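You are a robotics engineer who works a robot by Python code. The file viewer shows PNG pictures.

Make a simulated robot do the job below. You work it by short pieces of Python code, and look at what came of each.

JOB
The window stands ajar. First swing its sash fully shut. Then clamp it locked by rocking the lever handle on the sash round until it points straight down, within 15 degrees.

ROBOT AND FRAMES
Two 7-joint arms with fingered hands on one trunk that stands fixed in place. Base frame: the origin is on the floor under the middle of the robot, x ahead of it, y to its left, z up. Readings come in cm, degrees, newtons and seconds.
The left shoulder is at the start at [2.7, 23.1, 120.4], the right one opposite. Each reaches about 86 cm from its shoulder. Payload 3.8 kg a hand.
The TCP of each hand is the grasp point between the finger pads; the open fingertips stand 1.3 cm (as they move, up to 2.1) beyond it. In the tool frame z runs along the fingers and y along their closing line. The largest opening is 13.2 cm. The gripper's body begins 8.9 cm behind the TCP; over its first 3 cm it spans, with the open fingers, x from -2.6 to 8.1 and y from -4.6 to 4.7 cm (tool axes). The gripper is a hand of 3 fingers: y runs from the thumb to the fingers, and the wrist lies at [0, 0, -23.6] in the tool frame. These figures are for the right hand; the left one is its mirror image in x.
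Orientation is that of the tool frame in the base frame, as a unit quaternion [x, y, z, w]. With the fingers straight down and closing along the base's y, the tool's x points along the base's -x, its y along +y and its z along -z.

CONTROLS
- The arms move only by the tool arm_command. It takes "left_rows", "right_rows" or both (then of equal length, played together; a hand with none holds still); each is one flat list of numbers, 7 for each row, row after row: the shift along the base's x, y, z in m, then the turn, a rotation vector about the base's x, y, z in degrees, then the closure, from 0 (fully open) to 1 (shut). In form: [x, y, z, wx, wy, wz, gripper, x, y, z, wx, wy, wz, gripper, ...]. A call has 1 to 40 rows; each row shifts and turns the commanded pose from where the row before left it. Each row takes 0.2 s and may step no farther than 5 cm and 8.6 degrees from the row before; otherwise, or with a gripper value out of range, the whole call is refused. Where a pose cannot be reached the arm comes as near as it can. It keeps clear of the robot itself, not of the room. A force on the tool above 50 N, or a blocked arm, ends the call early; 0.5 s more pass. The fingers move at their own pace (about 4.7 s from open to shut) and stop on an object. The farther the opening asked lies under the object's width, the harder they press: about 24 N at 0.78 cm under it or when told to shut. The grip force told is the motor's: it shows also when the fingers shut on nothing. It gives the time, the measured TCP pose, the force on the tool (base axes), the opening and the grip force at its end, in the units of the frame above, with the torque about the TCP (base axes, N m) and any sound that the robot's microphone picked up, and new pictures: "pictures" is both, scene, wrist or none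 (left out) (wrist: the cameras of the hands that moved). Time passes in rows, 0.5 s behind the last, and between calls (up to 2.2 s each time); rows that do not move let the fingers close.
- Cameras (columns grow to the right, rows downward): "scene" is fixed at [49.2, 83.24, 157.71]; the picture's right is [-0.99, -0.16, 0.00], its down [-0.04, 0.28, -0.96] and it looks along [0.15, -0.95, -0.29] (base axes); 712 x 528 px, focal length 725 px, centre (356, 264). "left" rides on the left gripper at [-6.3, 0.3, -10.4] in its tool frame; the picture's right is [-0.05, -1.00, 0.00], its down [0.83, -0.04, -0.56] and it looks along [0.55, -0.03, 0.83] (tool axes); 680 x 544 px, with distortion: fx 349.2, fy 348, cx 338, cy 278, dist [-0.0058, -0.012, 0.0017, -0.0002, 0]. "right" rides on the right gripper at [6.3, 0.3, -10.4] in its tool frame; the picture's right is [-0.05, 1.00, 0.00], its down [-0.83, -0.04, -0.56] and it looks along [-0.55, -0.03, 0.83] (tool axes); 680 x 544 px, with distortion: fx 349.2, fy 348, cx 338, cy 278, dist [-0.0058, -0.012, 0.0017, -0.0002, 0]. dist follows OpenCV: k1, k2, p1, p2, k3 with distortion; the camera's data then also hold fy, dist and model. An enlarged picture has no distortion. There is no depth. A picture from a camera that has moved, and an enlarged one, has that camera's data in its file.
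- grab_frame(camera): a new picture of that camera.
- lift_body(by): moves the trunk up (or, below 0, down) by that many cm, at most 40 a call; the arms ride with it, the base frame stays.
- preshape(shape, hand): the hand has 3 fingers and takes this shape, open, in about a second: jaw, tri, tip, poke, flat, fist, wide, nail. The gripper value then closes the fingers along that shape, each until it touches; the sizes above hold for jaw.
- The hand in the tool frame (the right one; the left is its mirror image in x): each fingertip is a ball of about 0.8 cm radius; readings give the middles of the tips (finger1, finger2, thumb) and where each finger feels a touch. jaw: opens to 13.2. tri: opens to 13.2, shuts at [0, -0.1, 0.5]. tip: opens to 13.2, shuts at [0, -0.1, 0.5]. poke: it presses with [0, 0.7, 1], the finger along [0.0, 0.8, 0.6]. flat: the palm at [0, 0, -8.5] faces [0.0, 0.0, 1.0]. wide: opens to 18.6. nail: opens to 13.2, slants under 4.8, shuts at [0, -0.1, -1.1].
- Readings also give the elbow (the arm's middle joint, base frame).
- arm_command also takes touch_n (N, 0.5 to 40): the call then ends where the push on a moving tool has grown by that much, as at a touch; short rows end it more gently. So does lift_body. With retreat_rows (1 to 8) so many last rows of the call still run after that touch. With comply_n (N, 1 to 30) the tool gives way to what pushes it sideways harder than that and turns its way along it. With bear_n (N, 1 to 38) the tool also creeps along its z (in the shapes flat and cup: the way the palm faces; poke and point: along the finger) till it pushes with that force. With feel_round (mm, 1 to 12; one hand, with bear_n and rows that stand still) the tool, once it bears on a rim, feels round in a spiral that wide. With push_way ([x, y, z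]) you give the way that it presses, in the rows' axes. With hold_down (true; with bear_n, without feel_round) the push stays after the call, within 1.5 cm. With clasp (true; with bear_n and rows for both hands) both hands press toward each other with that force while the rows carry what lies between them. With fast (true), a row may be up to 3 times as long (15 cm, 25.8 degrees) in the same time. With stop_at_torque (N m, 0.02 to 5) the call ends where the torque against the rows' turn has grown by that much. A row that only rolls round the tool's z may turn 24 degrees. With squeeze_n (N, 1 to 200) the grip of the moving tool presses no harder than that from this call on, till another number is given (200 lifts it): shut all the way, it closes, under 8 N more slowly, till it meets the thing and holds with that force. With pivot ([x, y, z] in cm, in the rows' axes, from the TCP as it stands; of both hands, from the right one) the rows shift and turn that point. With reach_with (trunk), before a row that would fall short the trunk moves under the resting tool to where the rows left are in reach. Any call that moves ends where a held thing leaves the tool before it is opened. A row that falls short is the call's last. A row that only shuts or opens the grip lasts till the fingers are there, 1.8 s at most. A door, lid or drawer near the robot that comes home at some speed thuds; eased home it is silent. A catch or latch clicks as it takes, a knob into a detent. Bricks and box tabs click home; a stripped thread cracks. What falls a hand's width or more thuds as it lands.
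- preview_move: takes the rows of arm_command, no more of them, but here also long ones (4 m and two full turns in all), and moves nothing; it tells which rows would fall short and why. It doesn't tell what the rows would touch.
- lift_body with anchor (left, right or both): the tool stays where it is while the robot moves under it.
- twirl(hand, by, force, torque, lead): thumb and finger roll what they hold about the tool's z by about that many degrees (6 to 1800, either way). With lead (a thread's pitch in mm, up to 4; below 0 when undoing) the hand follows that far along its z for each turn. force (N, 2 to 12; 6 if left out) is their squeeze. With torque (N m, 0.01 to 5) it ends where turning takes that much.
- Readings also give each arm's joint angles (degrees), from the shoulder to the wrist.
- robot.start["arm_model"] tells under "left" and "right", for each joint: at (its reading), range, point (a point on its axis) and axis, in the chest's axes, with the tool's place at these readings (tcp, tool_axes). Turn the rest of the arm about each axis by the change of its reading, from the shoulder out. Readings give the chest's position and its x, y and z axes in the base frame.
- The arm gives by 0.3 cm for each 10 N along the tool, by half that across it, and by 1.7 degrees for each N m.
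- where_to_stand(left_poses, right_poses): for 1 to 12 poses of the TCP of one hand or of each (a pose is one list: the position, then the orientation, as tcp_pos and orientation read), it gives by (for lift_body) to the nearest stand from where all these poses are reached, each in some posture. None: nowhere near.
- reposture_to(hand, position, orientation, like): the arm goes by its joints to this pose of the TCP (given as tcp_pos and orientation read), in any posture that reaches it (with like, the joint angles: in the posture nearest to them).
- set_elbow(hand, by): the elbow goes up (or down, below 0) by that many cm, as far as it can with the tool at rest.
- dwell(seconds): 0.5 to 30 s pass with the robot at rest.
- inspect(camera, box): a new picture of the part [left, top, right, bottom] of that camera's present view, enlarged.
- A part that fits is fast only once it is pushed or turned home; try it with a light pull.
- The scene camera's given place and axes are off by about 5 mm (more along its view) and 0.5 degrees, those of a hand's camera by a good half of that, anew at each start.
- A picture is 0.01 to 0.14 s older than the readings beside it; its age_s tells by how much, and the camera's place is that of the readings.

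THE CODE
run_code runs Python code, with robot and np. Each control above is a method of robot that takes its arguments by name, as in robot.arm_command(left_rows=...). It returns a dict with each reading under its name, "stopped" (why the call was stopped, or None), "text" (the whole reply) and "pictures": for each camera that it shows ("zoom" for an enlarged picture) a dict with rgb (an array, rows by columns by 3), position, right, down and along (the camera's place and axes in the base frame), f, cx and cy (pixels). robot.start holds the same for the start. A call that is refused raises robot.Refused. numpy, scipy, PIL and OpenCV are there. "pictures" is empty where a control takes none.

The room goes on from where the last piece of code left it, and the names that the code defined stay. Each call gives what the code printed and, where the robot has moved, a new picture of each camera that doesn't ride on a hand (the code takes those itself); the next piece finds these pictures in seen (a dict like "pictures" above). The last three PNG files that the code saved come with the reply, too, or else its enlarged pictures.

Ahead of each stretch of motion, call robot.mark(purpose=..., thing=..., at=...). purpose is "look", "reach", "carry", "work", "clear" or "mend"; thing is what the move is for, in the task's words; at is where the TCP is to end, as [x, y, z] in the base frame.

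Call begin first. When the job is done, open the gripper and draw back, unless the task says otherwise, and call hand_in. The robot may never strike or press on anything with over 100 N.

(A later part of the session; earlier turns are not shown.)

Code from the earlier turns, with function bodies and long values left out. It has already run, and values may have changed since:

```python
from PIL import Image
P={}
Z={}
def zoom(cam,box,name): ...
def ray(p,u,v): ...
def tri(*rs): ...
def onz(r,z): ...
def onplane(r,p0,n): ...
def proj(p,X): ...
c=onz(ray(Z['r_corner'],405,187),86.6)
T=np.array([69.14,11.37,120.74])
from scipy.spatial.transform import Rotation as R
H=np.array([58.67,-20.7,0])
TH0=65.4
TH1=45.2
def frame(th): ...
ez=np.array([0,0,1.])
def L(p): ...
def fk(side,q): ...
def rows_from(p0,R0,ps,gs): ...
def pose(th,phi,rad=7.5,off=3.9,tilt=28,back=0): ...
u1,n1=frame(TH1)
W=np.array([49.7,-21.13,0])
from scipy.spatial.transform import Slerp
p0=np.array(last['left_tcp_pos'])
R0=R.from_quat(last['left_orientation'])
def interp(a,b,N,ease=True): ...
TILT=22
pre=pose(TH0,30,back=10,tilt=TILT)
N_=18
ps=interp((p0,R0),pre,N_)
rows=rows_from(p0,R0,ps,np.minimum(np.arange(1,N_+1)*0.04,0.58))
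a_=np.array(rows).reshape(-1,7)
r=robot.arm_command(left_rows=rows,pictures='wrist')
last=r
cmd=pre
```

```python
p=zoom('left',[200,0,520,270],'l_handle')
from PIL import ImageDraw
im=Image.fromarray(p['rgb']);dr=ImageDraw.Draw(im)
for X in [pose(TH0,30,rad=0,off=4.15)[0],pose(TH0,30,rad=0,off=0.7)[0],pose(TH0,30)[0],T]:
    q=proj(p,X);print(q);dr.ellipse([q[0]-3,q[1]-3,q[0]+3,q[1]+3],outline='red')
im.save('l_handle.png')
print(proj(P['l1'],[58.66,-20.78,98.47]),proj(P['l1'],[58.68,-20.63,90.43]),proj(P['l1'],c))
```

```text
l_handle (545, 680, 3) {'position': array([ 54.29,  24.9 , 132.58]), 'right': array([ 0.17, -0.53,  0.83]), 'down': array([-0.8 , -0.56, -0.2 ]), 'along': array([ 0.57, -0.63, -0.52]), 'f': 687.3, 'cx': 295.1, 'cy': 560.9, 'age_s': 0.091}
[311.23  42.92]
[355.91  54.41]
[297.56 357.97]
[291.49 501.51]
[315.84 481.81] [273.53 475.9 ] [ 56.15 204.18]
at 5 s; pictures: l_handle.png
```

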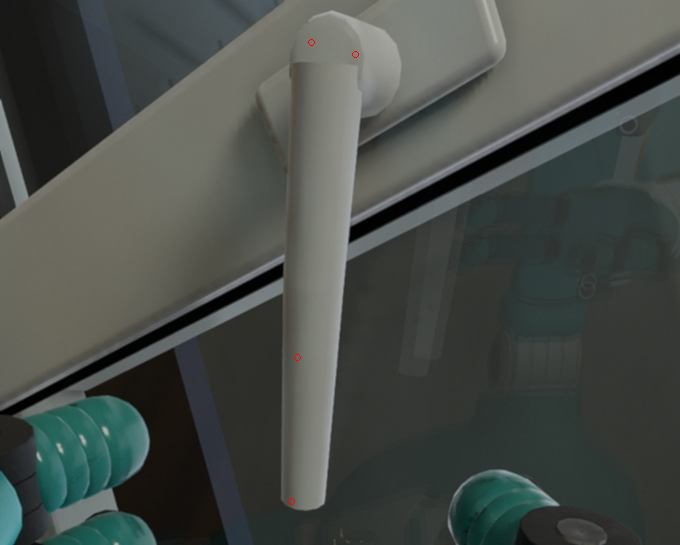

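```python
print('pivot end',tri(ray(Z['s_handle'],298,310),ray(Z['l_handle'],326,58)))
print('tip',tri(ray(Z['s_handle'],600,375),ray(Z['l_handle'],303,497)),tri(ray(Z['s_handle'],600,375),ray(Z['l_handle'],303,497),ray(Z['r_handle'],362,360)))
def tips(r):
    return np.array(r['left_tcp_pos'])+R.from_quat(r['left_orientation']).apply(np.array(r['left_fingertips']))
def overlay(p,Xs,name,rad=0.8):
    im=Image.fromarray(p['rgb']);dr=ImageDraw.Draw(im)
    for X in Xs:
        q=proj(p,X);k=p['f']*rad/((X-p['position'])@p['along']);dr.ellipse([q[0]-k,q[1]-k,q[0]+k,q[1]+k],outline='red')
    im.save(name+'.png')
overlay(zoom('scene',[260,300,440,440],'s_t'),tips(last),'s_t')
overlay(zoom('left',[190,150,500,350],'l_t'),tips(last),'l_t')
```

```text
pivot end (array([ 73.48,  20.86, 126.88]), [0.13, 0.13])
tip (array([ 69.24,  11.33, 120.97]), [0.17, 0.17]) (array([ 69.18,  11.34, 120.87]), [0.07, 0.28, 0.22])
s_t (528, 712, 3) {'position': array([ 49.2 ,  83.24, 157.71]), 'right': array([-0.99, -0.16,  0.  ]), 'down': array([-0.04,  0.28, -0.96]), 'along': array([ 0.15, -0.95, -0.29]), 'f': 2735.5, 'cx': 378.6, 'cy': -135.8, 'age_s': 0.077}
l_t (545, 680, 3) {'position': array([ 54.29,  24.9 , 132.58]), 'right': array([ 0.17, -0.53,  0.83]), 'down': array([-0.8 , -0.56, -0.2 ]), 'along': array([ 0.57, -0.63, -0.52]), 'f': 762.6, 'cx': 324.3, 'cy': 334.9, 'age_s': 0.091}
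at 5 s; pictures: s_t.png, l_t.png
```

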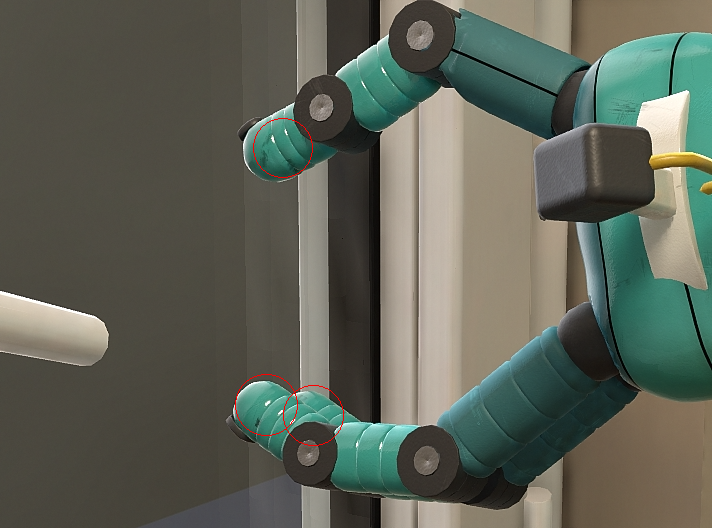

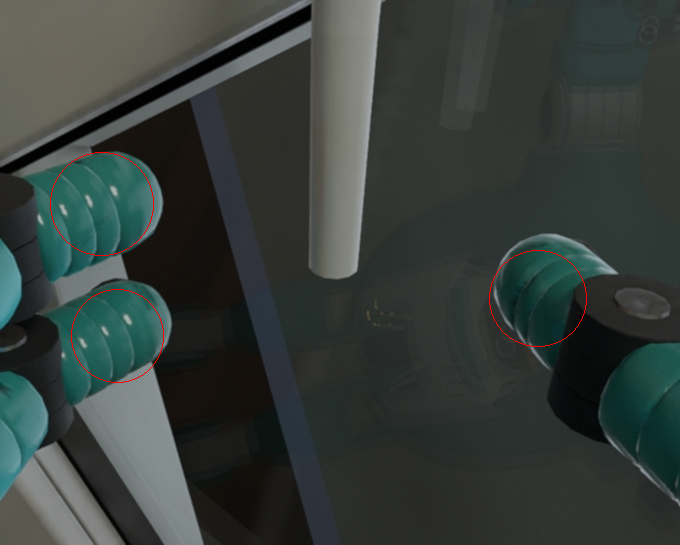

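```python
PU,PZ=44.0,126.95
RAD,OFF,BACK=8.0,3.85,0.4
def gp(th,phi,off=None,back=0):return pose(th,phi,rad=RAD,off=OFF if off is None else off,tilt=TILT,back=BACK+back)
g=gp(TH0,29.8)
ps=interp(cmd,g,8)+[g,g]
gs=[0.58,0.58,0.6,0.62,0.64,0.66,0.68,0.71,1,1]
robot.mark(purpose='reach',thing='lever handle',at=[float(v) for v in g[0]])
r=robot.arm_command(left_rows=rows_from(cmd[0],cmd[1],ps,gs),pictures='wrist');last=r;cmd=g
def show(r):
    print('\n'.join(l for l in r['text'].split('\n') if not l.startswith('right_') and not l.startswith('chest')));print('stopped',r['stopped'])
    if 'left' in r['pictures']:Image.fromarray(r['pictures']['left']['rgb']).save('left.png')
show(r);print(g[0])
```

```text
t: 8.9
left_tcp_pos: [70.35, 14.61, 122.99]
left_orientation: [-0.31, 0.752, -0.34, 0.473]
left_force: [1.3, -1.3, 1.2]
left_mean force: [0.34, -0.69, 1.39]
left_wrist_torque: [0.01, 0.0, 0.0]
left_gripper_width: 1.25
left_gripper_force: 23.9
left_shape: jaw
left_fingertips: [[-1.22, 1.33, 0.47], [1.2, 1.33, 0.49], [-0.03, -1.51, 0.35]]
left_touch: [[-1.26, 0.83, 0.41], [1.19, 0.72, 0.47], [0.05, -0.84, 0.26]]
left_joint angles: [131.7, 70.3, -94.1, 98.4, -126.3, 43.1, 37.7]
left_elbow: [28.8, 41.91, 129.67]
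left joints allow a turn about the tool's z of: [250.0, -190.0]
trunk travel left (down, up): [-43.2, 5.0]
stopped None
[ 70.23  14.68 123.1 ]
at 9 s; pictures: scene, left.png
```

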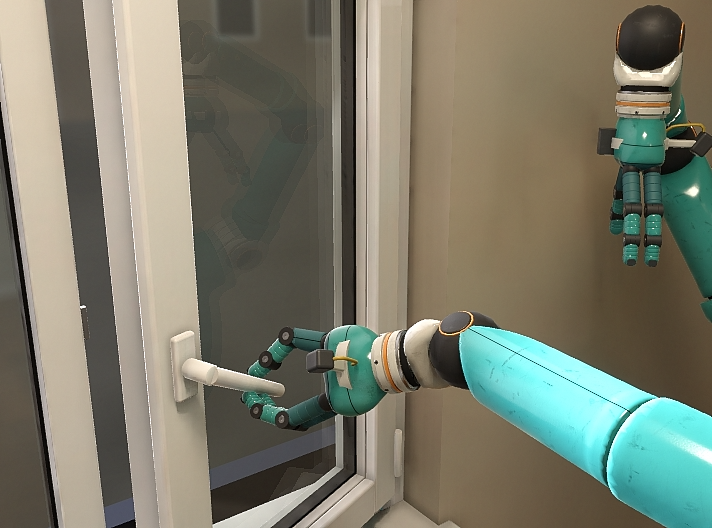

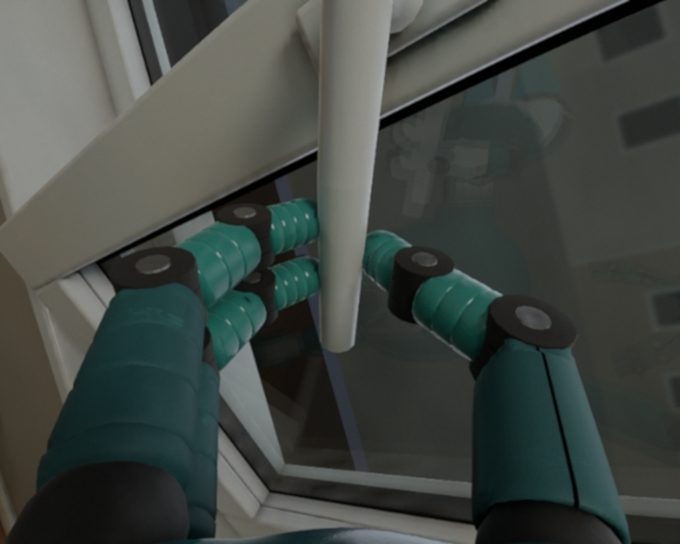

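```python
s=np.linspace(0,1,15)[1:];s=0.35*s+0.65*(3*s*s-2*s**3)
ps=[gp(TH0+(47.5-TH0)*k,29.8) for k in s]
robot.mark(purpose='work',thing='sash',at=[float(v) for v in gp(TH1,29.8)[0]])
r=robot.arm_command(left_rows=rows_from(cmd[0],cmd[1],ps,[1]*len(ps)),pictures='wrist');last=r;cmd=ps[-1]
show(r);print(cmd[0])
```

```text
t: 12.0
left_tcp_pos: [80.66, 9.31, 122.96]
left_orientation: [-0.19, 0.792, -0.408, 0.411]
left_force: [0.6, 1.7, 1.6]
left_wrist_torque: [0.0, 0.0, 0.01]
left_gripper_width: 1.26
left_gripper_force: 24.4
left_shape: jaw
left_fingertips: [[-1.22, 1.33, 0.47], [1.2, 1.33, 0.49], [-0.07, -1.37, 0.47]]
left_touch: [[-1.24, 0.76, 0.39], [1.19, 0.81, 0.45], [-0.02, -0.88, 0.29]]
left_joint angles: [121.7, 52.1, -84.3, 57.6, -75.7, 28.0, -29.3]
left_elbow: [35.36, 34.05, 125.21]
left joints allow a turn about the tool's z of: [140.0, -270.0]
trunk travel left (down, up): [-43.2, 5.0]
stopped None
[ 80.54   9.42 123.1 ]
at 12 s; pictures: scene, left.png
```

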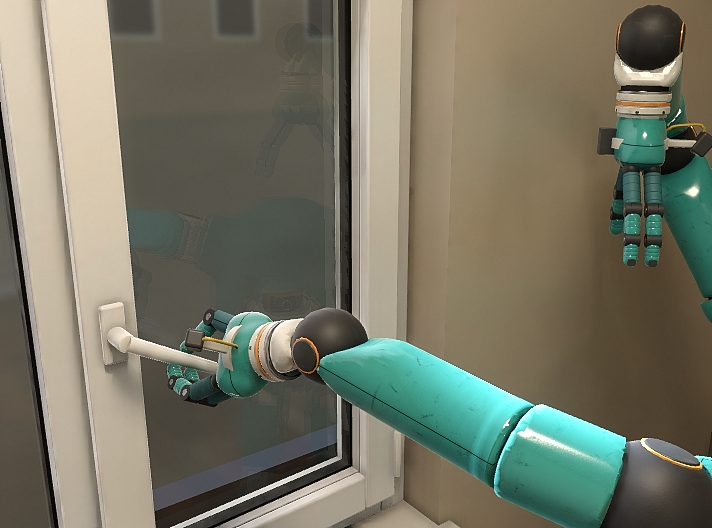

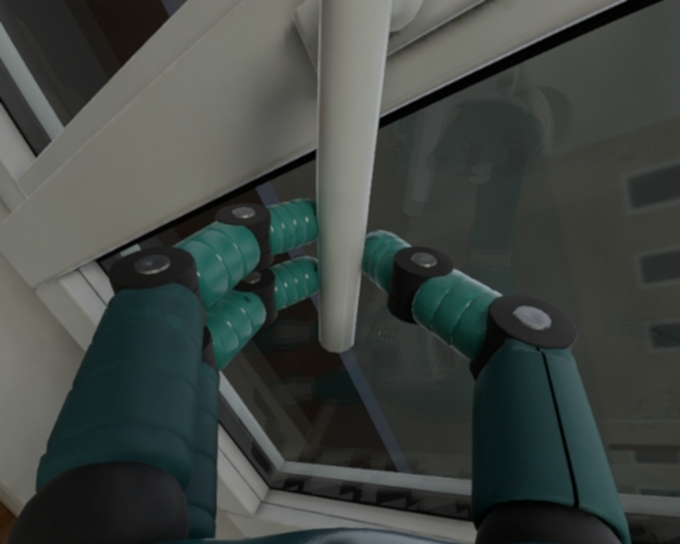

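```python
def state(r):
    X=np.array(r['left_tcp_pos'])+R.from_quat(r['left_orientation']).apply([0,0,BACK])-H
    rr=np.hypot(X[0],X[1]);th=np.degrees(np.arctan2(X[1],X[0])-np.arcsin(OFF/rr))
    u,n=frame(th);du=PU-X@u;dz=PZ-X[2]
    F=np.array(r.get('left_mean force',r['left_force']))
    print('theta %.2f phi %.1f rad %.2f  F(u,n,z)'%(th,np.degrees(np.arctan2(dz,du)),np.hypot(du,dz)),np.array([F@u,F@n,F[2]]))
state(last)
ths=np.arange(47.25,44.2,-0.25)
ps=[gp(t,29.8) for t in ths]
r=robot.arm_command(left_rows=rows_from(cmd[0],cmd[1],ps,[1]*len(ps)),touch_n=12,pictures='wrist');last=r
show(r);state(r)
zoom('scene',[20,270,260,450],'s_h2');
```

```text
theta 47.25 phi 30.6 rad 8.09  F(u,n,z) [1.66 0.71 1.6 ]
t: 14.1
left_tcp_pos: [81.69, 8.32, 122.88]
left_orientation: [-0.172, 0.796, -0.417, 0.403]
left_force: [-0.9, -0.4, 0.3]
left_wrist_torque: [0.05, 0.0, 0.03]
left_gripper_width: 0.46
left_gripper_force: 0.0
left_shape: jaw
left_fingertips: [[-1.2, 0.25, 0.21], [1.17, 0.31, 0.15], [0.0, -0.16, -0.07]]
left_joint angles: [119.3, 48.1, -78.5, 50.2, -70.2, 31.0, -40.5]
left_elbow: [36.27, 32.52, 124.03]
left joints allow a turn about the tool's z of: [130.0, -270.0]
trunk travel left (down, up): [-43.1, 5.1]
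stopped in row 9 (left hand): the held thing left the tool; the commanded pose is now the measured one
stopped stopped in row 9 (left hand): the held thing left the tool; the commanded pose is now the measured one
theta 45.03 phi 30.5 rad 8.27  F(u,n,z) [-0.92  0.35  0.3 ]
s_h2 (528, 712, 3) {'position': array([ 49.2 ,  83.24, 157.71]), 'right': array([-0.99, -0.16,  0.  ]), 'down': array([-0.04,  0.28, -0.96]), 'along': array([ 0.15, -0.95, -0.29]), 'f': 2127.6, 'cx': 989.6, 'cy': -17.6, 'age_s': 0.088}
at 14 s; pictures: scene, left.png, s_h2.png
```

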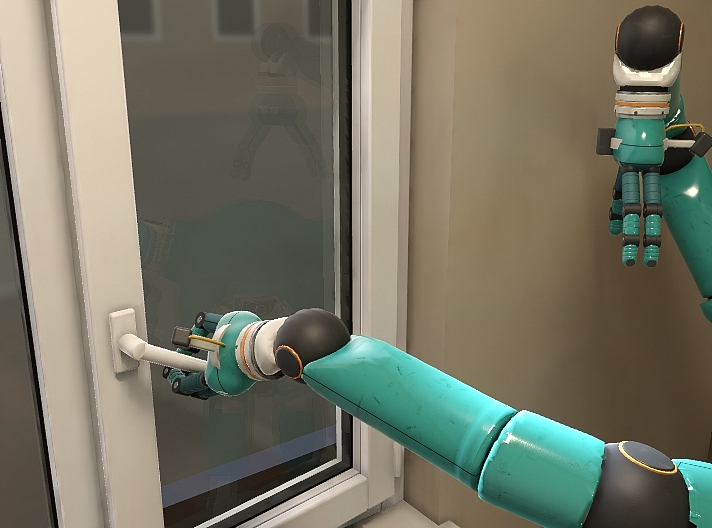

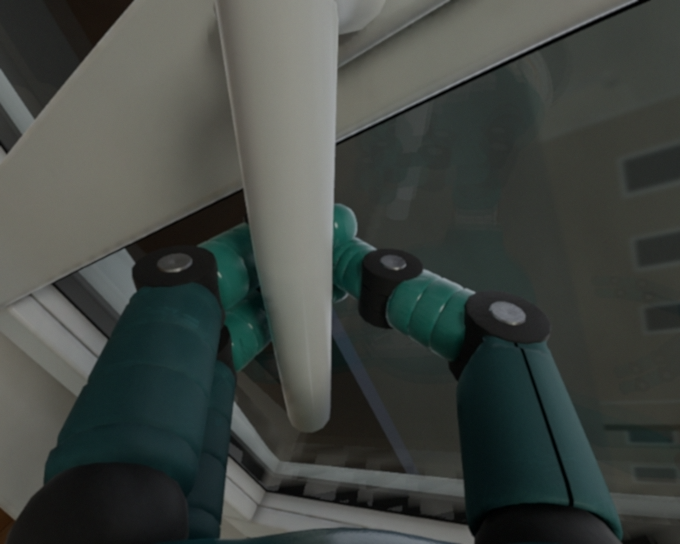

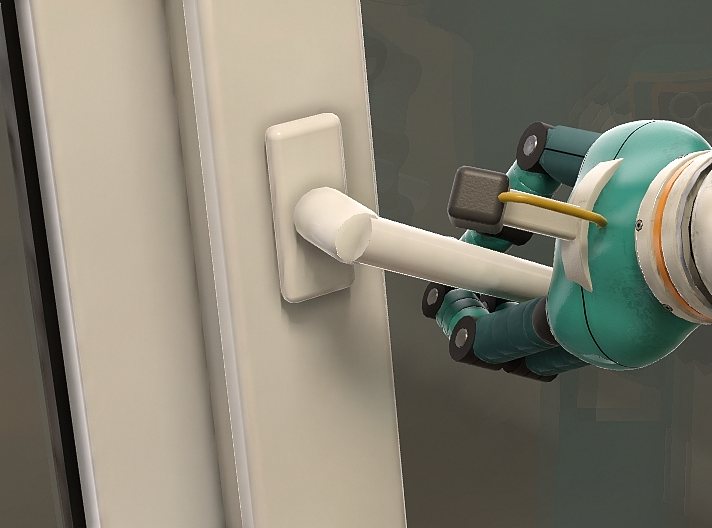

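```python
def lev(th,phi,rad,off=OFF):return pose(th,phi,rad=rad,off=off)[0]
print('ref',proj(Z['s_handle'],lev(TH0,30,0,3.95)),(298,310))
for th in (45.2,47.25,48,49,49.5,50,51):
    print(th,proj(Z['s_h2'],lev(th,30,0,3.95)),proj(P['scene'],lev(th,30,0,3.95)))
pl=last['pictures']['left']
for th in (49,49.5,50):
  for phi in (28,30,32):
    print(th,phi,proj(pl,lev(th,phi,12.1)),proj(pl,lev(th,phi,4)),proj(Z['s_h2'],lev(th,phi,8)))
```

```text
ref [299.68 303.63] (298, 310)
45.2 [296.56 195.21] [119.74 336.55]
47.25 [315.3  207.14] [126.13 340.61]
48 [322.64 211.48] [128.63 342.09]
49 [332.85 217.26] [132.11 344.06]
49.5 [338.12 220.14] [133.91 345.04]
50 [343.52 223.01] [135.75 346.02]
51 [354.67 228.73] [139.55 347.98]
49 28 [324.06 384.68] [316.01 167.47] [511.1  259.61]
49 30 [313.53 381.27] [310.49 166.67] [508.39 266.21]
49 32 [303.17 377.68] [305.01 165.68] [505.49 272.75]
49.5 28 [321.49 391.63] [310.56 173.86] [515.8  261.95]
49.5 30 [310.8  388.14] [304.87 173.02] [513.11 268.57]
49.5 32 [300.27 384.48] [299.23 171.97] [510.21 275.14]
50 28 [318.88 398.85] [304.81 180.81] [520.6  264.28]
50 30 [308.01 395.28] [298.95 179.92] [517.91 270.93]
50 32 [297.32 391.54] [293.13 178.82] [515.02 277.52]
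at 14 s; pictures: none, as the robot has not moved
```

```python
def meas(r):return np.array(r['left_tcp_pos']),R.from_quat(r['left_orientation'])
cmd=meas(last)
PHI0=29.0
mid=gp(51,PHI0)
RAD=9.0
tgt=gp(51,PHI0,back=2.6)
mid=(mid[0]*0.4+gp(51,PHI0)[0]*0.6,mid[1])
ps=[cmd]+interp(cmd,mid,4,ease=False)+interp(mid,tgt,3,ease=False)+[tgt]
gs=[0.7]*8+[0.972]
robot.mark(purpose='mend',thing='lever handle',at=[float(v) for v in tgt[0]])
r=robot.arm_command(left_rows=rows_from(cmd[0],cmd[1],ps,gs),pictures='wrist');last=r;cmd=tgt
show(r);print(tgt[0])
zoom('scene',[20,270,260,450],'s_h2');
```

```text
t: 18.6
left_tcp_pos: [75.88, 11.3, 123.64]
left_orientation: [-0.219, 0.784, -0.399, 0.421]
left_force: [0.6, -0.4, 0.9]
left_wrist_torque: [-0.01, -0.02, -0.03]
left_gripper_width: 0.28
left_gripper_force: 0.1
left_shape: jaw
left_fingertips: [[-1.2, 0.68, 0.51], [1.18, 0.87, 0.46], [0.03, -0.83, 0.35]]
left_joint angles: [128.7, 62.4, -94.3, 77.1, -93.3, 25.0, -1.3]
left_elbow: [31.73, 38.69, 128.79]
left joints allow a turn about the tool's z of: [170.0, -170.0]
trunk travel left (down, up): [-43.1, 5.1]
stopped None
[ 75.91  11.13 123.57]
s_h2 (528, 712, 3) {'position': array([ 49.2 ,  83.24, 157.71]), 'right': array([-0.99, -0.16,  0.  ]), 'down': array([-0.04,  0.28, -0.96]), 'along': array([ 0.15, -0.95, -0.29]), 'f': 2127.6, 'cx': 989.6, 'cy': -17.6, 'age_s': 0.077}
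at 19 s; pictures: scene, left.png, s_h2.png
```

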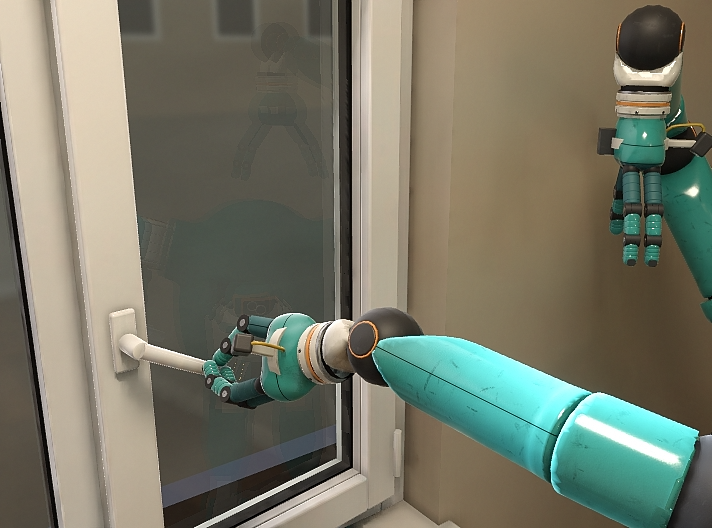

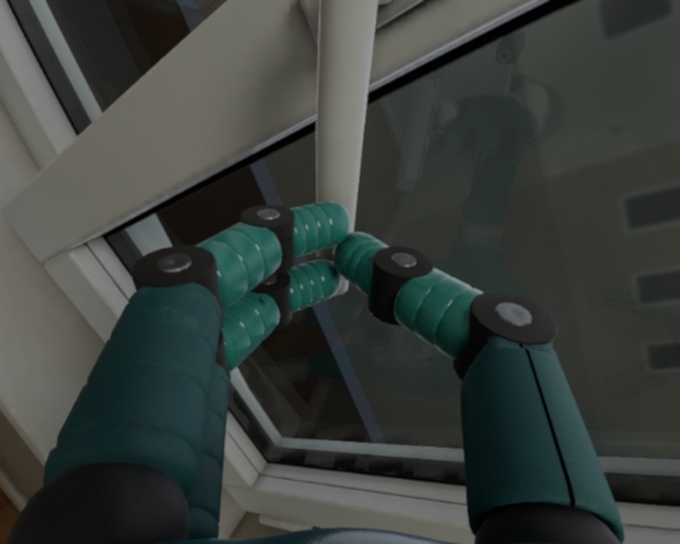

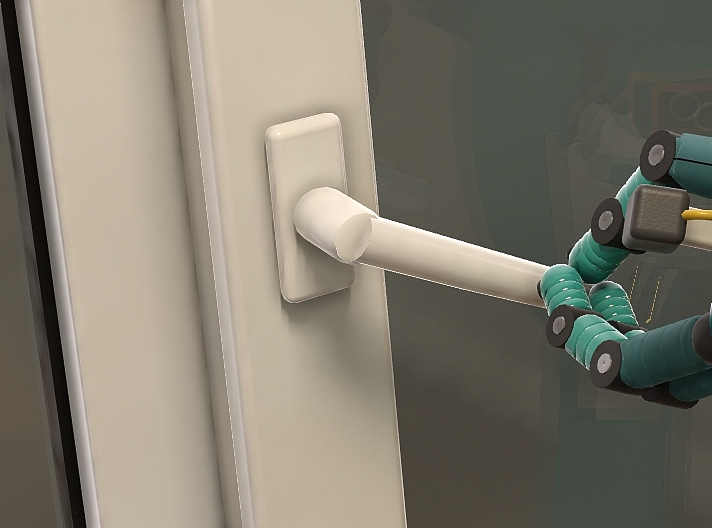

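```python
BACK=1.75
ps=interp(cmd,gp(51,PHI0),4,ease=False)+[gp(t,PHI0) for t in list(np.arange(50.5,47.4,-0.5))+list(np.arange(47.2,43.9,-0.25))]
robot.mark(purpose='work',thing='sash',at=[float(v) for v in gp(TH1,PHI0)[0]])
r=robot.arm_command(left_rows=rows_from(cmd[0],cmd[1],ps,[0.972]*len(ps)),touch_n=12,pictures='wrist');last=r
show(r);state(r)
zoom('scene',[20,270,260,450],'s_h2');
```

```text
t: 23.0
left_tcp_pos: [79.28, 9.52, 123.23]
left_orientation: [-0.189, 0.795, -0.415, 0.401]
left_force: [-5.3, 4.7, -1.7]
left_wrist_torque: [0.04, 0.05, 0.04]
left_gripper_width: 0.23
left_gripper_force: 0.1
left_shape: jaw
left_fingertips: [[-1.2, 1.07, 0.6], [1.19, 0.94, 0.63], [-0.05, -1.17, 0.42]]
left_touch: [[-1.19, 0.64, 1.03], [1.09, 0.54, 1.18], [0.06, -0.6, 0.99]]
left_joint angles: [121.7, 54.3, -83.7, 61.2, -75.7, 28.6, -28.1]
left_elbow: [34.72, 35.42, 125.34]
left joints allow a turn about the tool's z of: [140.0, -270.0]
trunk travel left (down, up): [-43.1, 5.1]
stopped in row 19 (left hand): the force on the tool changed by as much as was asked; the commanded pose now lies on the row's line, as far along as the tool got
stopped stopped in row 19 (left hand): the force on the tool changed by as much as was asked; the commanded pose now lies on the row's line, as far along as the tool got
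theta 47.10 phi 29.7 rad 8.68  F(u,n,z) [-0.16  7.08 -1.7 ]
s_h2 (528, 712, 3) {'position': array([ 49.2 ,  83.24, 157.71]), 'right': array([-0.99, -0.16,  0.  ]), 'down': array([-0.04,  0.28, -0.96]), 'along': array([ 0.15, -0.95, -0.29]), 'f': 2127.6, 'cx': 989.6, 'cy': -17.6, 'age_s': 0.103}
at 23 s; pictures: scene, left.png, s_h2.png
```

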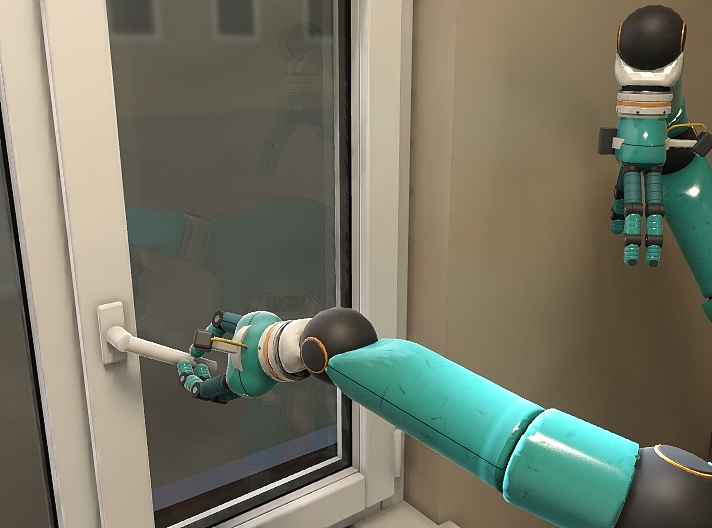

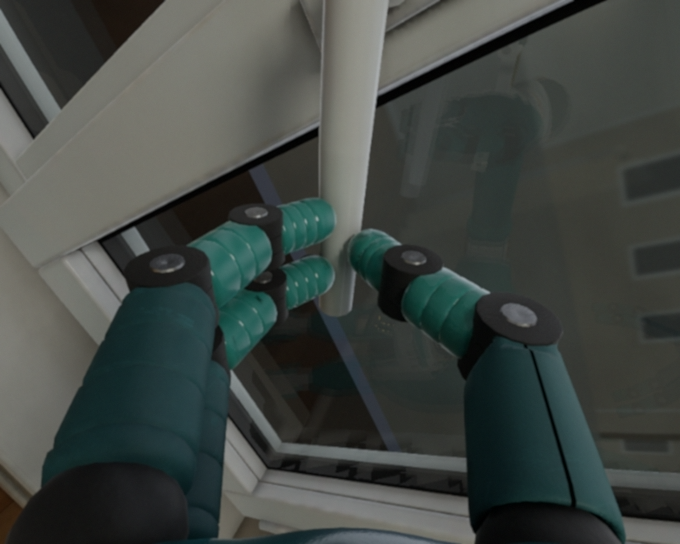

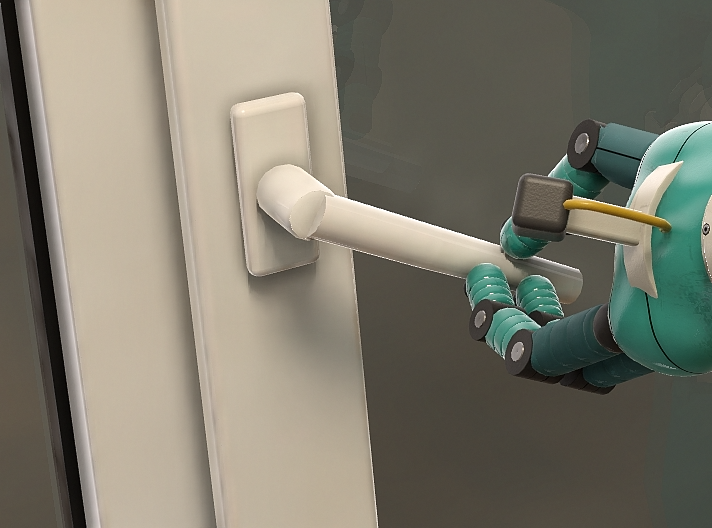

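```python
zoom('right',[250,170,520,420],'r_shut')
zoom('left',[0,0,340,400],'l_shut')
zoom('scene',[230,400,480,528],'s_shut');
```

```text
r_shut (545, 680, 3) {'position': array([ 22.91,  -7.25, 145.43]), 'right': array([0.05, 1.  , 0.  ]), 'down': array([ 0.83, -0.05,  0.56]), 'along': array([ 0.56, -0.03, -0.83]), 'f': 755.9, 'cx': 237.3, 'cy': 236.2, 'age_s': 0.088}
l_shut (545, 680, 3) {'position': array([ 74.73,  18.93, 129.52]), 'right': array([-0.  , -0.55,  0.83]), 'down': array([-0.95, -0.27, -0.18]), 'along': array([ 0.32, -0.79, -0.52]), 'f': 454.8, 'cx': 480.2, 'cy': 383.4, 'age_s': 0.084}
s_shut (528, 712, 3) {'position': array([ 49.2 ,  83.24, 157.71]), 'right': array([-0.99, -0.16,  0.  ]), 'down': array([-0.04,  0.28, -0.96]), 'along': array([ 0.15, -0.95, -0.29]), 'f': 2065.8, 'cx': 358.8, 'cy': -223.9, 'age_s': 0.103}
at 23 s; pictures: r_shut.png, l_shut.png, s_shut.png
```

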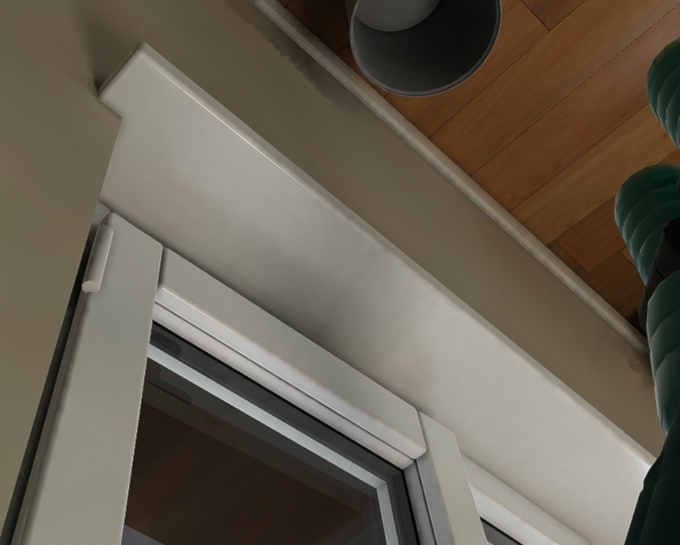

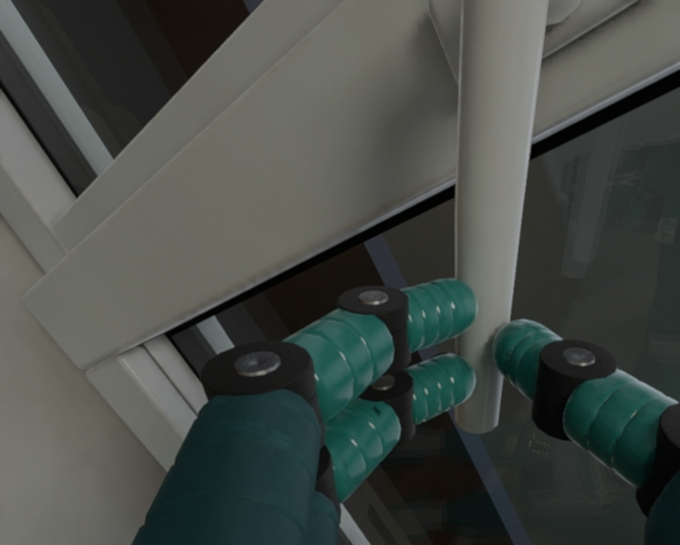

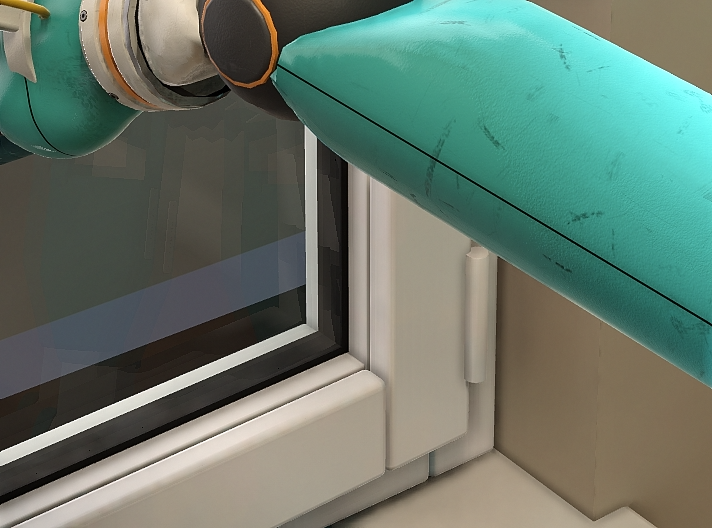

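```python
from scipy.ndimage import map_coordinates,gaussian_filter
def edge(p,a,b,w=3,N=60):
    g=gaussian_filter(p['rgb'].astype(float).mean(2),0.8)
    a=np.array(a,float);b=np.array(b,float);t=(b-a)/np.linalg.norm(b-a);m=np.array([-t[1],t[0]])
    ks=np.arange(-w,w+.01,0.1);prof=[];cs=[]
    for s in np.linspace(0,1,N):
        c_=a+(b-a)*s;q=c_+ks[:,None]*m;cs.append(c_)
        prof.append(np.gradient(map_coordinates(g,[q[:,1],q[:,0]],order=3)))
    prof=np.array(prof);mp=prof.mean(0);sg=np.sign(mp[np.abs(mp).argmax()])
    return np.array([c_+ks[(sg*pr).argmax()]*m for c_,pr in zip(cs,prof)])
def hdir(p,a,b,z,w=3):
    X=np.array([onz(ray(p,*q),z) for q in edge(p,a,b,w)])[:,:2]
    k=np.polyfit(X[:,0],X[:,1],1);return round(np.degrees(np.arctan(k[0])),2),round(np.std(np.polyval(k,X[:,0])-X[:,1]),3)
p=Z['r_shut']
print('sill',hdir(p,(150,47),(645,450),82))
print('rail bottom',hdir(p,(170,250),(412,405),86.6))
print('rail groove',hdir(p,(160,303),(408,455),92.4))
print('gasket',hdir(p,(157,322),(400,468),92.4))
print('ajar rail',hdir(Z['r_hinge'],(315,333),(670,452),86.6))
```

```text
sill (np.float64(45.3), np.float64(0.006))
rail bottom (np.float64(47.48), np.float64(0.01))
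rail groove (np.float64(47.47), np.float64(0.01))
gasket (np.float64(47.47), np.float64(0.007))
ajar rail (np.float64(65.35), np.float64(0.019))
at 23 s; pictures: none, as the robot has not moved
```

```python
u1,n1=frame(45.3)
pv=robot.preview_move(left_rows=[0,0,0,0,0,0,0.972]);print(pv['text']);print(tips(last))
for t in (47,46.6,46.2,45.8):
    g=gp(t,PHI0);print(t,g[0],g[1].as_quat(),(g[0]+g[1].apply(np.array(last['left_fingertips']))).mean(0))
print(np.mean(pv['left fingertips at the last pose, as now bent (base frame)'],axis=0))
def loc(X,th=45.3):
    u,n=frame(th);return np.array([(X-H)@u,(X-H)@n,X[2]])
print('frame foot',loc(onz(ray(Z['s_hinge'],391,412),82.6)),loc(onz(ray(Z['s_hinge'],300,453),82.6)))
for nn in (-2,-2.5,-3):
  print(nn,[loc(onplane(ray(Z['s_keeper'],*q),H+nn*n1,n1)) for q in [(176,114),(199,111),(212,238),(192,103)]])
u0,n0=frame(TH0)
print('lip back',loc(onplane(ray(Z['s_keeper'],428,264),H+47.1*u0,u0),TH0))
for uu in (45,45.5,46):print('rear edge',loc(onplane(ray(Z['s_keeper'],325,264),H+uu*u0,u0),TH0),loc(onplane(ray(Z['s_keeper'],428,264),H+uu*u0,u0),TH0))
Z['s_7N']=zoom('scene',[40,280,170,380],'s_7N')
```

```text
every row is in reach
left fingertips at the last pose, as now bent (base frame): [[80.6, 10.1, 122.8], [79.1, 8.6, 121.6], [79.6, 8.3, 124.0]]
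[[ 80.52  10.6  122.74]
 [ 79.09   9.   121.69]
 [ 79.61   8.65 124.06]]
47 [ 79.09   9.22 123.16] [-0.19  0.79 -0.41  0.41] [ 79.55   9.12 122.76]
46.6 [ 79.3    9.08 123.16] [-0.19  0.79 -0.42  0.4 ] [ 79.76   8.98 122.76]
46.2 [ 79.51   8.93 123.16] [-0.19  0.79 -0.42  0.4 ] [ 79.97   8.83 122.76]
45.8 [ 79.71   8.79 123.16] [-0.18  0.79 -0.42  0.4 ] [ 80.17   8.68 122.76]
[ 79.77   9.   122.8 ]
frame foot [-3.85 -3.   82.6 ] [ 0.98 -3.04 82.6 ]
-2 [array([ 46.31,  -2.  , 129.08]), array([ 45.68,  -2.  , 129.04]), array([ 45.71,  -2.  , 125.17]), array([ 45.84,  -2.  , 129.31])]
-2.5 [array([ 46.18,  -2.5 , 128.91]), array([ 45.54,  -2.5 , 128.86]), array([ 45.58,  -2.5 , 124.97]), array([ 45.71,  -2.5 , 129.14])]
-3 [array([ 46.06,  -3.  , 128.73]), array([ 45.41,  -3.  , 128.69]), array([ 45.45,  -3.  , 124.77]), array([ 45.58,  -3.  , 128.97])]
lip back [ 47.1   -2.2  129.68]
rear edge [ 45.    -8.92 127.37] [ 45.    -4.81 128.33]
rear edge [ 45.5   -8.25 127.7 ] [ 45.5   -4.19 128.65]
rear edge [ 46.    -7.59 128.03] [ 46.    -3.56 128.97]
s_7N (528, 712, 3) {'position': array([ 49.2 ,  83.24, 157.71]), 'right': array([-0.99, -0.16,  0.  ]), 'down': array([-0.04,  0.28, -0.96]), 'along': array([ 0.15, -0.95, -0.29]), 'f': 3829.8, 'cx': 1681.3, 'cy': -84.5, 'age_s': 0.103}
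at 23 s; pictures: scene, s_7N.png
```

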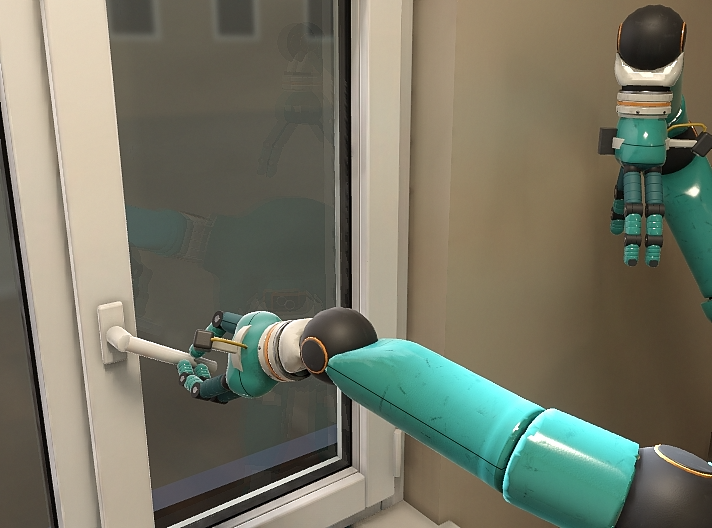

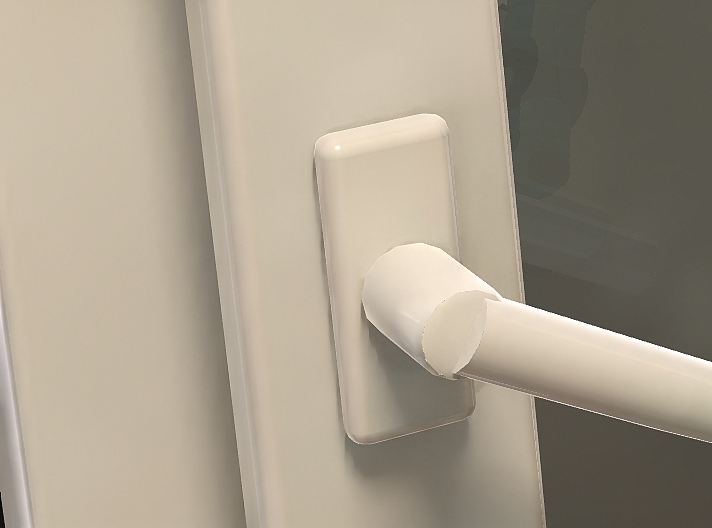

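```python
def sash_angle():
    p=robot.inspect(camera='right',box=[250,170,520,420])['pictures']['zoom']
    out=[]
    for th in (47.5,46.8,46.1,45.4,44.8):
        u,n=frame(th);base=onz(ray(Z['r_shut'],170,250),86.6);lb=loc(base,47.48)
        A=H+lb[0]*u+lb[1]*n+86.6*ez;B=A+33*u
        out.append(hdir(p,proj(p,A),proj(p,B),86.6,w=2.5))
    out.sort(key=lambda o:o[1] if o[1]>0.002 else 9)
    return float(out[0][0]),float(out[0][1]),float(hdir(p,(150,47),(645,450),82)[0]),p
print(sash_angle()[:3])
cmd=gp(46.6,PHI0)
ps=[gp(t,PHI0) for t in (46.4,46.2,46.0,45.8)]
r=robot.arm_command(left_rows=rows_from(cmd[0],cmd[1],ps,[0.972]*len(ps)),pictures='wrist');last=r;cmd=ps[-1]
show(r);state(r);print(sash_angle()[:3])
zoom('scene',[40,280,170,380],'s_12N');
```

```text
(47.48, 0.01, 45.3)
t: 24.2
left_tcp_pos: [79.34, 9.65, 123.1]
left_orientation: [-0.179, 0.796, -0.418, 0.398]
left_force: [-10.4, 8.9, -2.9]
left_wrist_torque: [0.04, 0.12, 0.06]
left_gripper_width: 0.52
left_gripper_force: 0.1
left_shape: jaw
left_fingertips: [[-1.18, 0.95, 0.46], [1.18, 0.98, 0.52], [-0.05, -1.17, 0.42]]
left_touch: [[-1.23, 0.61, 0.9], [1.01, 0.71, 1.13], [0.02, -0.6, 0.94]]
left_joint angles: [120.4, 53.7, -81.5, 59.6, -73.5, 29.6, -32.4]
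left_elbow: [34.83, 35.17, 124.87]
left joints allow a turn about the tool's z of: [140.0, -270.0]
trunk travel left (down, up): [-43.1, 5.1]
stopped None
theta 47.16 phi 30.8 rad 8.65  F(u,n,z) [-0.55 13.68 -2.9 ]
(47.42, 0.011, 45.25)
s_12N (528, 712, 3) {'position': array([ 49.2 ,  83.24, 157.71]), 'right': array([-0.99, -0.16,  0.  ]), 'down': array([-0.04,  0.28, -0.96]), 'along': array([ 0.15, -0.95, -0.29]), 'f': 3829.8, 'cx': 1681.3, 'cy': -84.5, 'age_s': 0.1}
at 24 s; pictures: scene, left.png, s_12N.png
```

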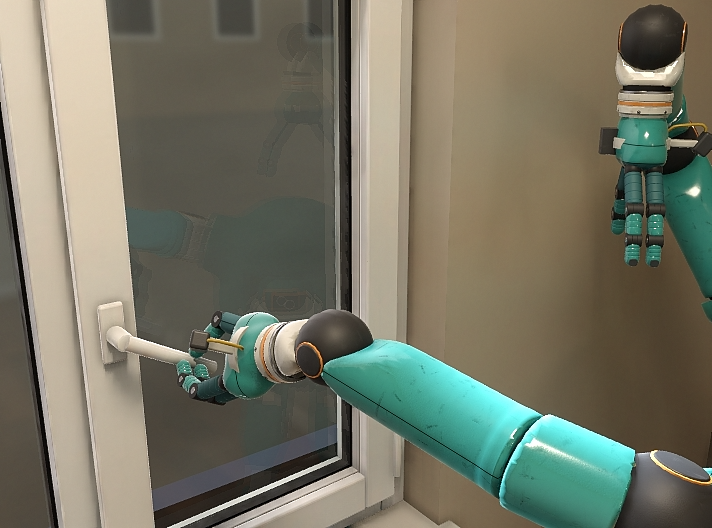

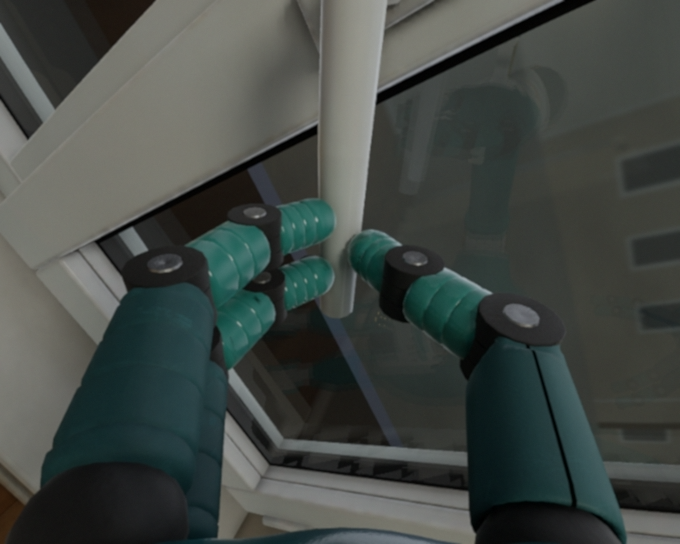

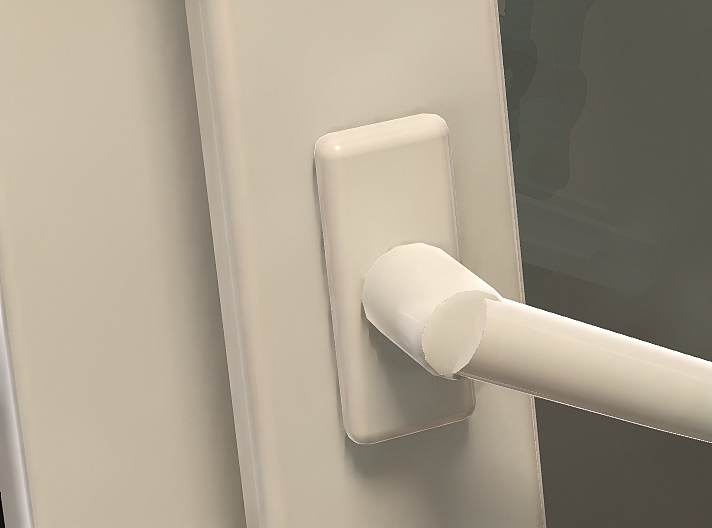

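```python
def gq(th,phi,tilt,back=0):return pose(th,phi,rad=RAD,off=OFF,tilt=tilt,back=BACK+back)
def tl(phi):return 8+14*phi/29
ps=[gq(t,f,tl(f)) for t,f in [(46.2,28),(46.4,26),(46.4,23.5),(46.4,21),(46.4,18.5),(46.4,16),(46.4,14)]]
robot.mark(purpose='work',thing='lever handle',at=[float(v) for v in gq(46.4,0,8)[0]])
r=robot.arm_command(left_rows=rows_from(cmd[0],cmd[1],ps,[0.972]*len(ps)),touch_n=14,pictures='wrist');last=r;cmd=ps[-1]
show(r);state(r);print(sash_angle()[:3])
zoom('scene',[20,270,260,450],'s_h2');
```

```text
t: 26.2
left_tcp_pos: [79.24, 9.44, 123.85]
left_orientation: [-0.232, 0.768, -0.495, 0.334]
left_force: [-0.5, 0.9, -0.3]
left_wrist_torque: [0.01, 0.0, 0.01]
left_gripper_width: 0.31
left_gripper_force: 0.1
left_shape: jaw
left_fingertips: [[-1.1, 0.09, 0.09], [1.26, 0.26, 0.22], [-0.05, -1.17, 0.42]]
left_touch: [[-1.6, 0.26, 0.92], -, -]
left_joint angles: [116.3, 54.0, -74.0, 57.5, -64.5, 31.2, -33.8]
left_elbow: [35.17, 35.42, 123.39]
left joints allow a turn about the tool's z of: [140.0, -270.0]
trunk travel left (down, up): [-43.0, 5.1]
stopped in row 7 (left hand): the force on the tool changed by as much as was asked; the commanded pose now lies on the row's line, as far along as the tool got
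stopped stopped in row 7 (left hand): the force on the tool changed by as much as was asked; the commanded pose now lies on the row's line, as far along as the tool got
theta 46.98 phi 24.7 rad 8.61  F(u,n,z) [ 0.32  0.98 -0.3 ]
(47.71, 0.01, 45.5)
s_h2 (528, 712, 3) {'position': array([ 49.2 ,  83.24, 157.71]), 'right': array([-0.99, -0.16,  0.  ]), 'down': array([-0.04,  0.28, -0.96]), 'along': array([ 0.15, -0.95, -0.29]), 'f': 2127.6, 'cx': 989.6, 'cy': -17.6, 'age_s': 0.098}
at 26 s; pictures: scene, left.png, s_h2.png
```

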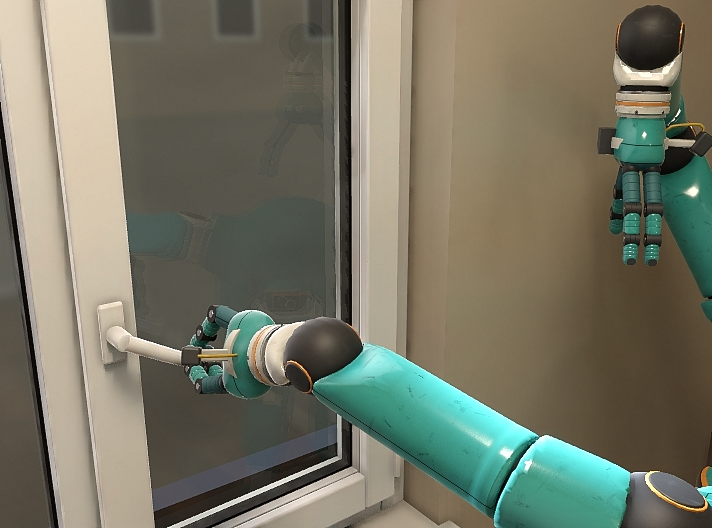

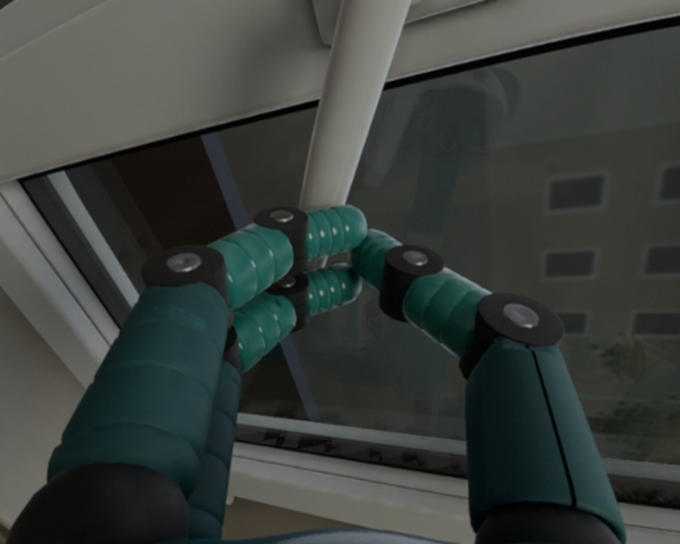

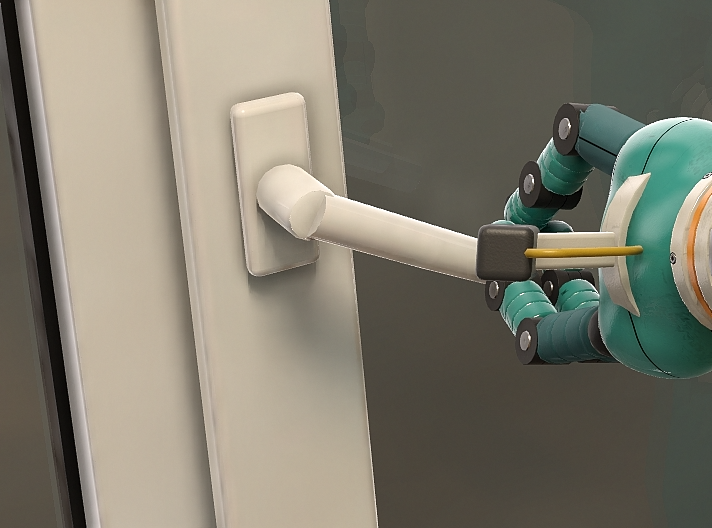

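```python
def lever_angle(p,th,phi0,r0=2.0,r1=6.0,w=6):
    u,n=frame(th);res=[]
    A=lev(th,phi0,r0);B=lev(th,phi0,r1);a=proj(p,A);b=proj(p,B)
    sh=np.array([-1.5,5.5])*p['f']/3191
    t=(b-a)/np.linalg.norm(b-a);m=np.array([-t[1],t[0]]);k=p['f']*0.9/((A-p['position'])@p['along'])
    E=[edge(p,a+sh+s*k*m,b+sh+s*k*m*0.95,w=w*p['f']/2000) for s in (1,-1)]
    X=np.array([loc(onplane(ray(p,*q),H+OFF*n,n),th) for q in (E[0]+E[1])/2])
    Y=X[:,[0,2]];Y0=Y-Y.mean(0);_,S,V=np.linalg.svd(Y0);d=V[0]*np.sign(V[0]@(Y[-1]-Y[0]))
    return round(float(np.degrees(np.arctan2(-d[1],-d[0]))),2),round(float(S[1]/len(Y)**.5),3)
print(lever_angle(Z['s_handle'],65.35,29.8,2,10),lever_angle(Z['s_handle'],65.35,29.8,2,5.5))
print(lever_angle(Z['s_7N'],47.45,29.8,2,5.5),lever_angle(Z['s_12N'],47.45,29.8,2,5.5))
p=zoom('scene',[40,280,170,380],'s_now');print(lever_angle(p,47.45,29.8,2,5.5))
im=Image.fromarray(Z['s_keeper']['rgb']).crop((280,200,520,480)).resize((720,840),Image.LANCZOS);im.save('edge.png')
d_=np.abs(p['rgb'].astype(int)-Z['s_7N']['rgb']).clip(0,60)*4;Image.fromarray(d_.astype('uint8')).save('diff.png')
```

```text
(29.96, 0.003) (30.11, 0.002)
(30.18, 0.002) (30.17, 0.002)
s_now (528, 712, 3) {'position': array([ 49.2 ,  83.24, 157.71]), 'right': array([-0.99, -0.16,  0.  ]), 'down': array([-0.04,  0.28, -0.96]), 'along': array([ 0.15, -0.95, -0.29]), 'f': 3829.8, 'cx': 1681.3, 'cy': -84.5, 'age_s': 0.098}
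(30.17, 0.002)
at 26 s; pictures: s_now.png, edge.png, diff.png
```

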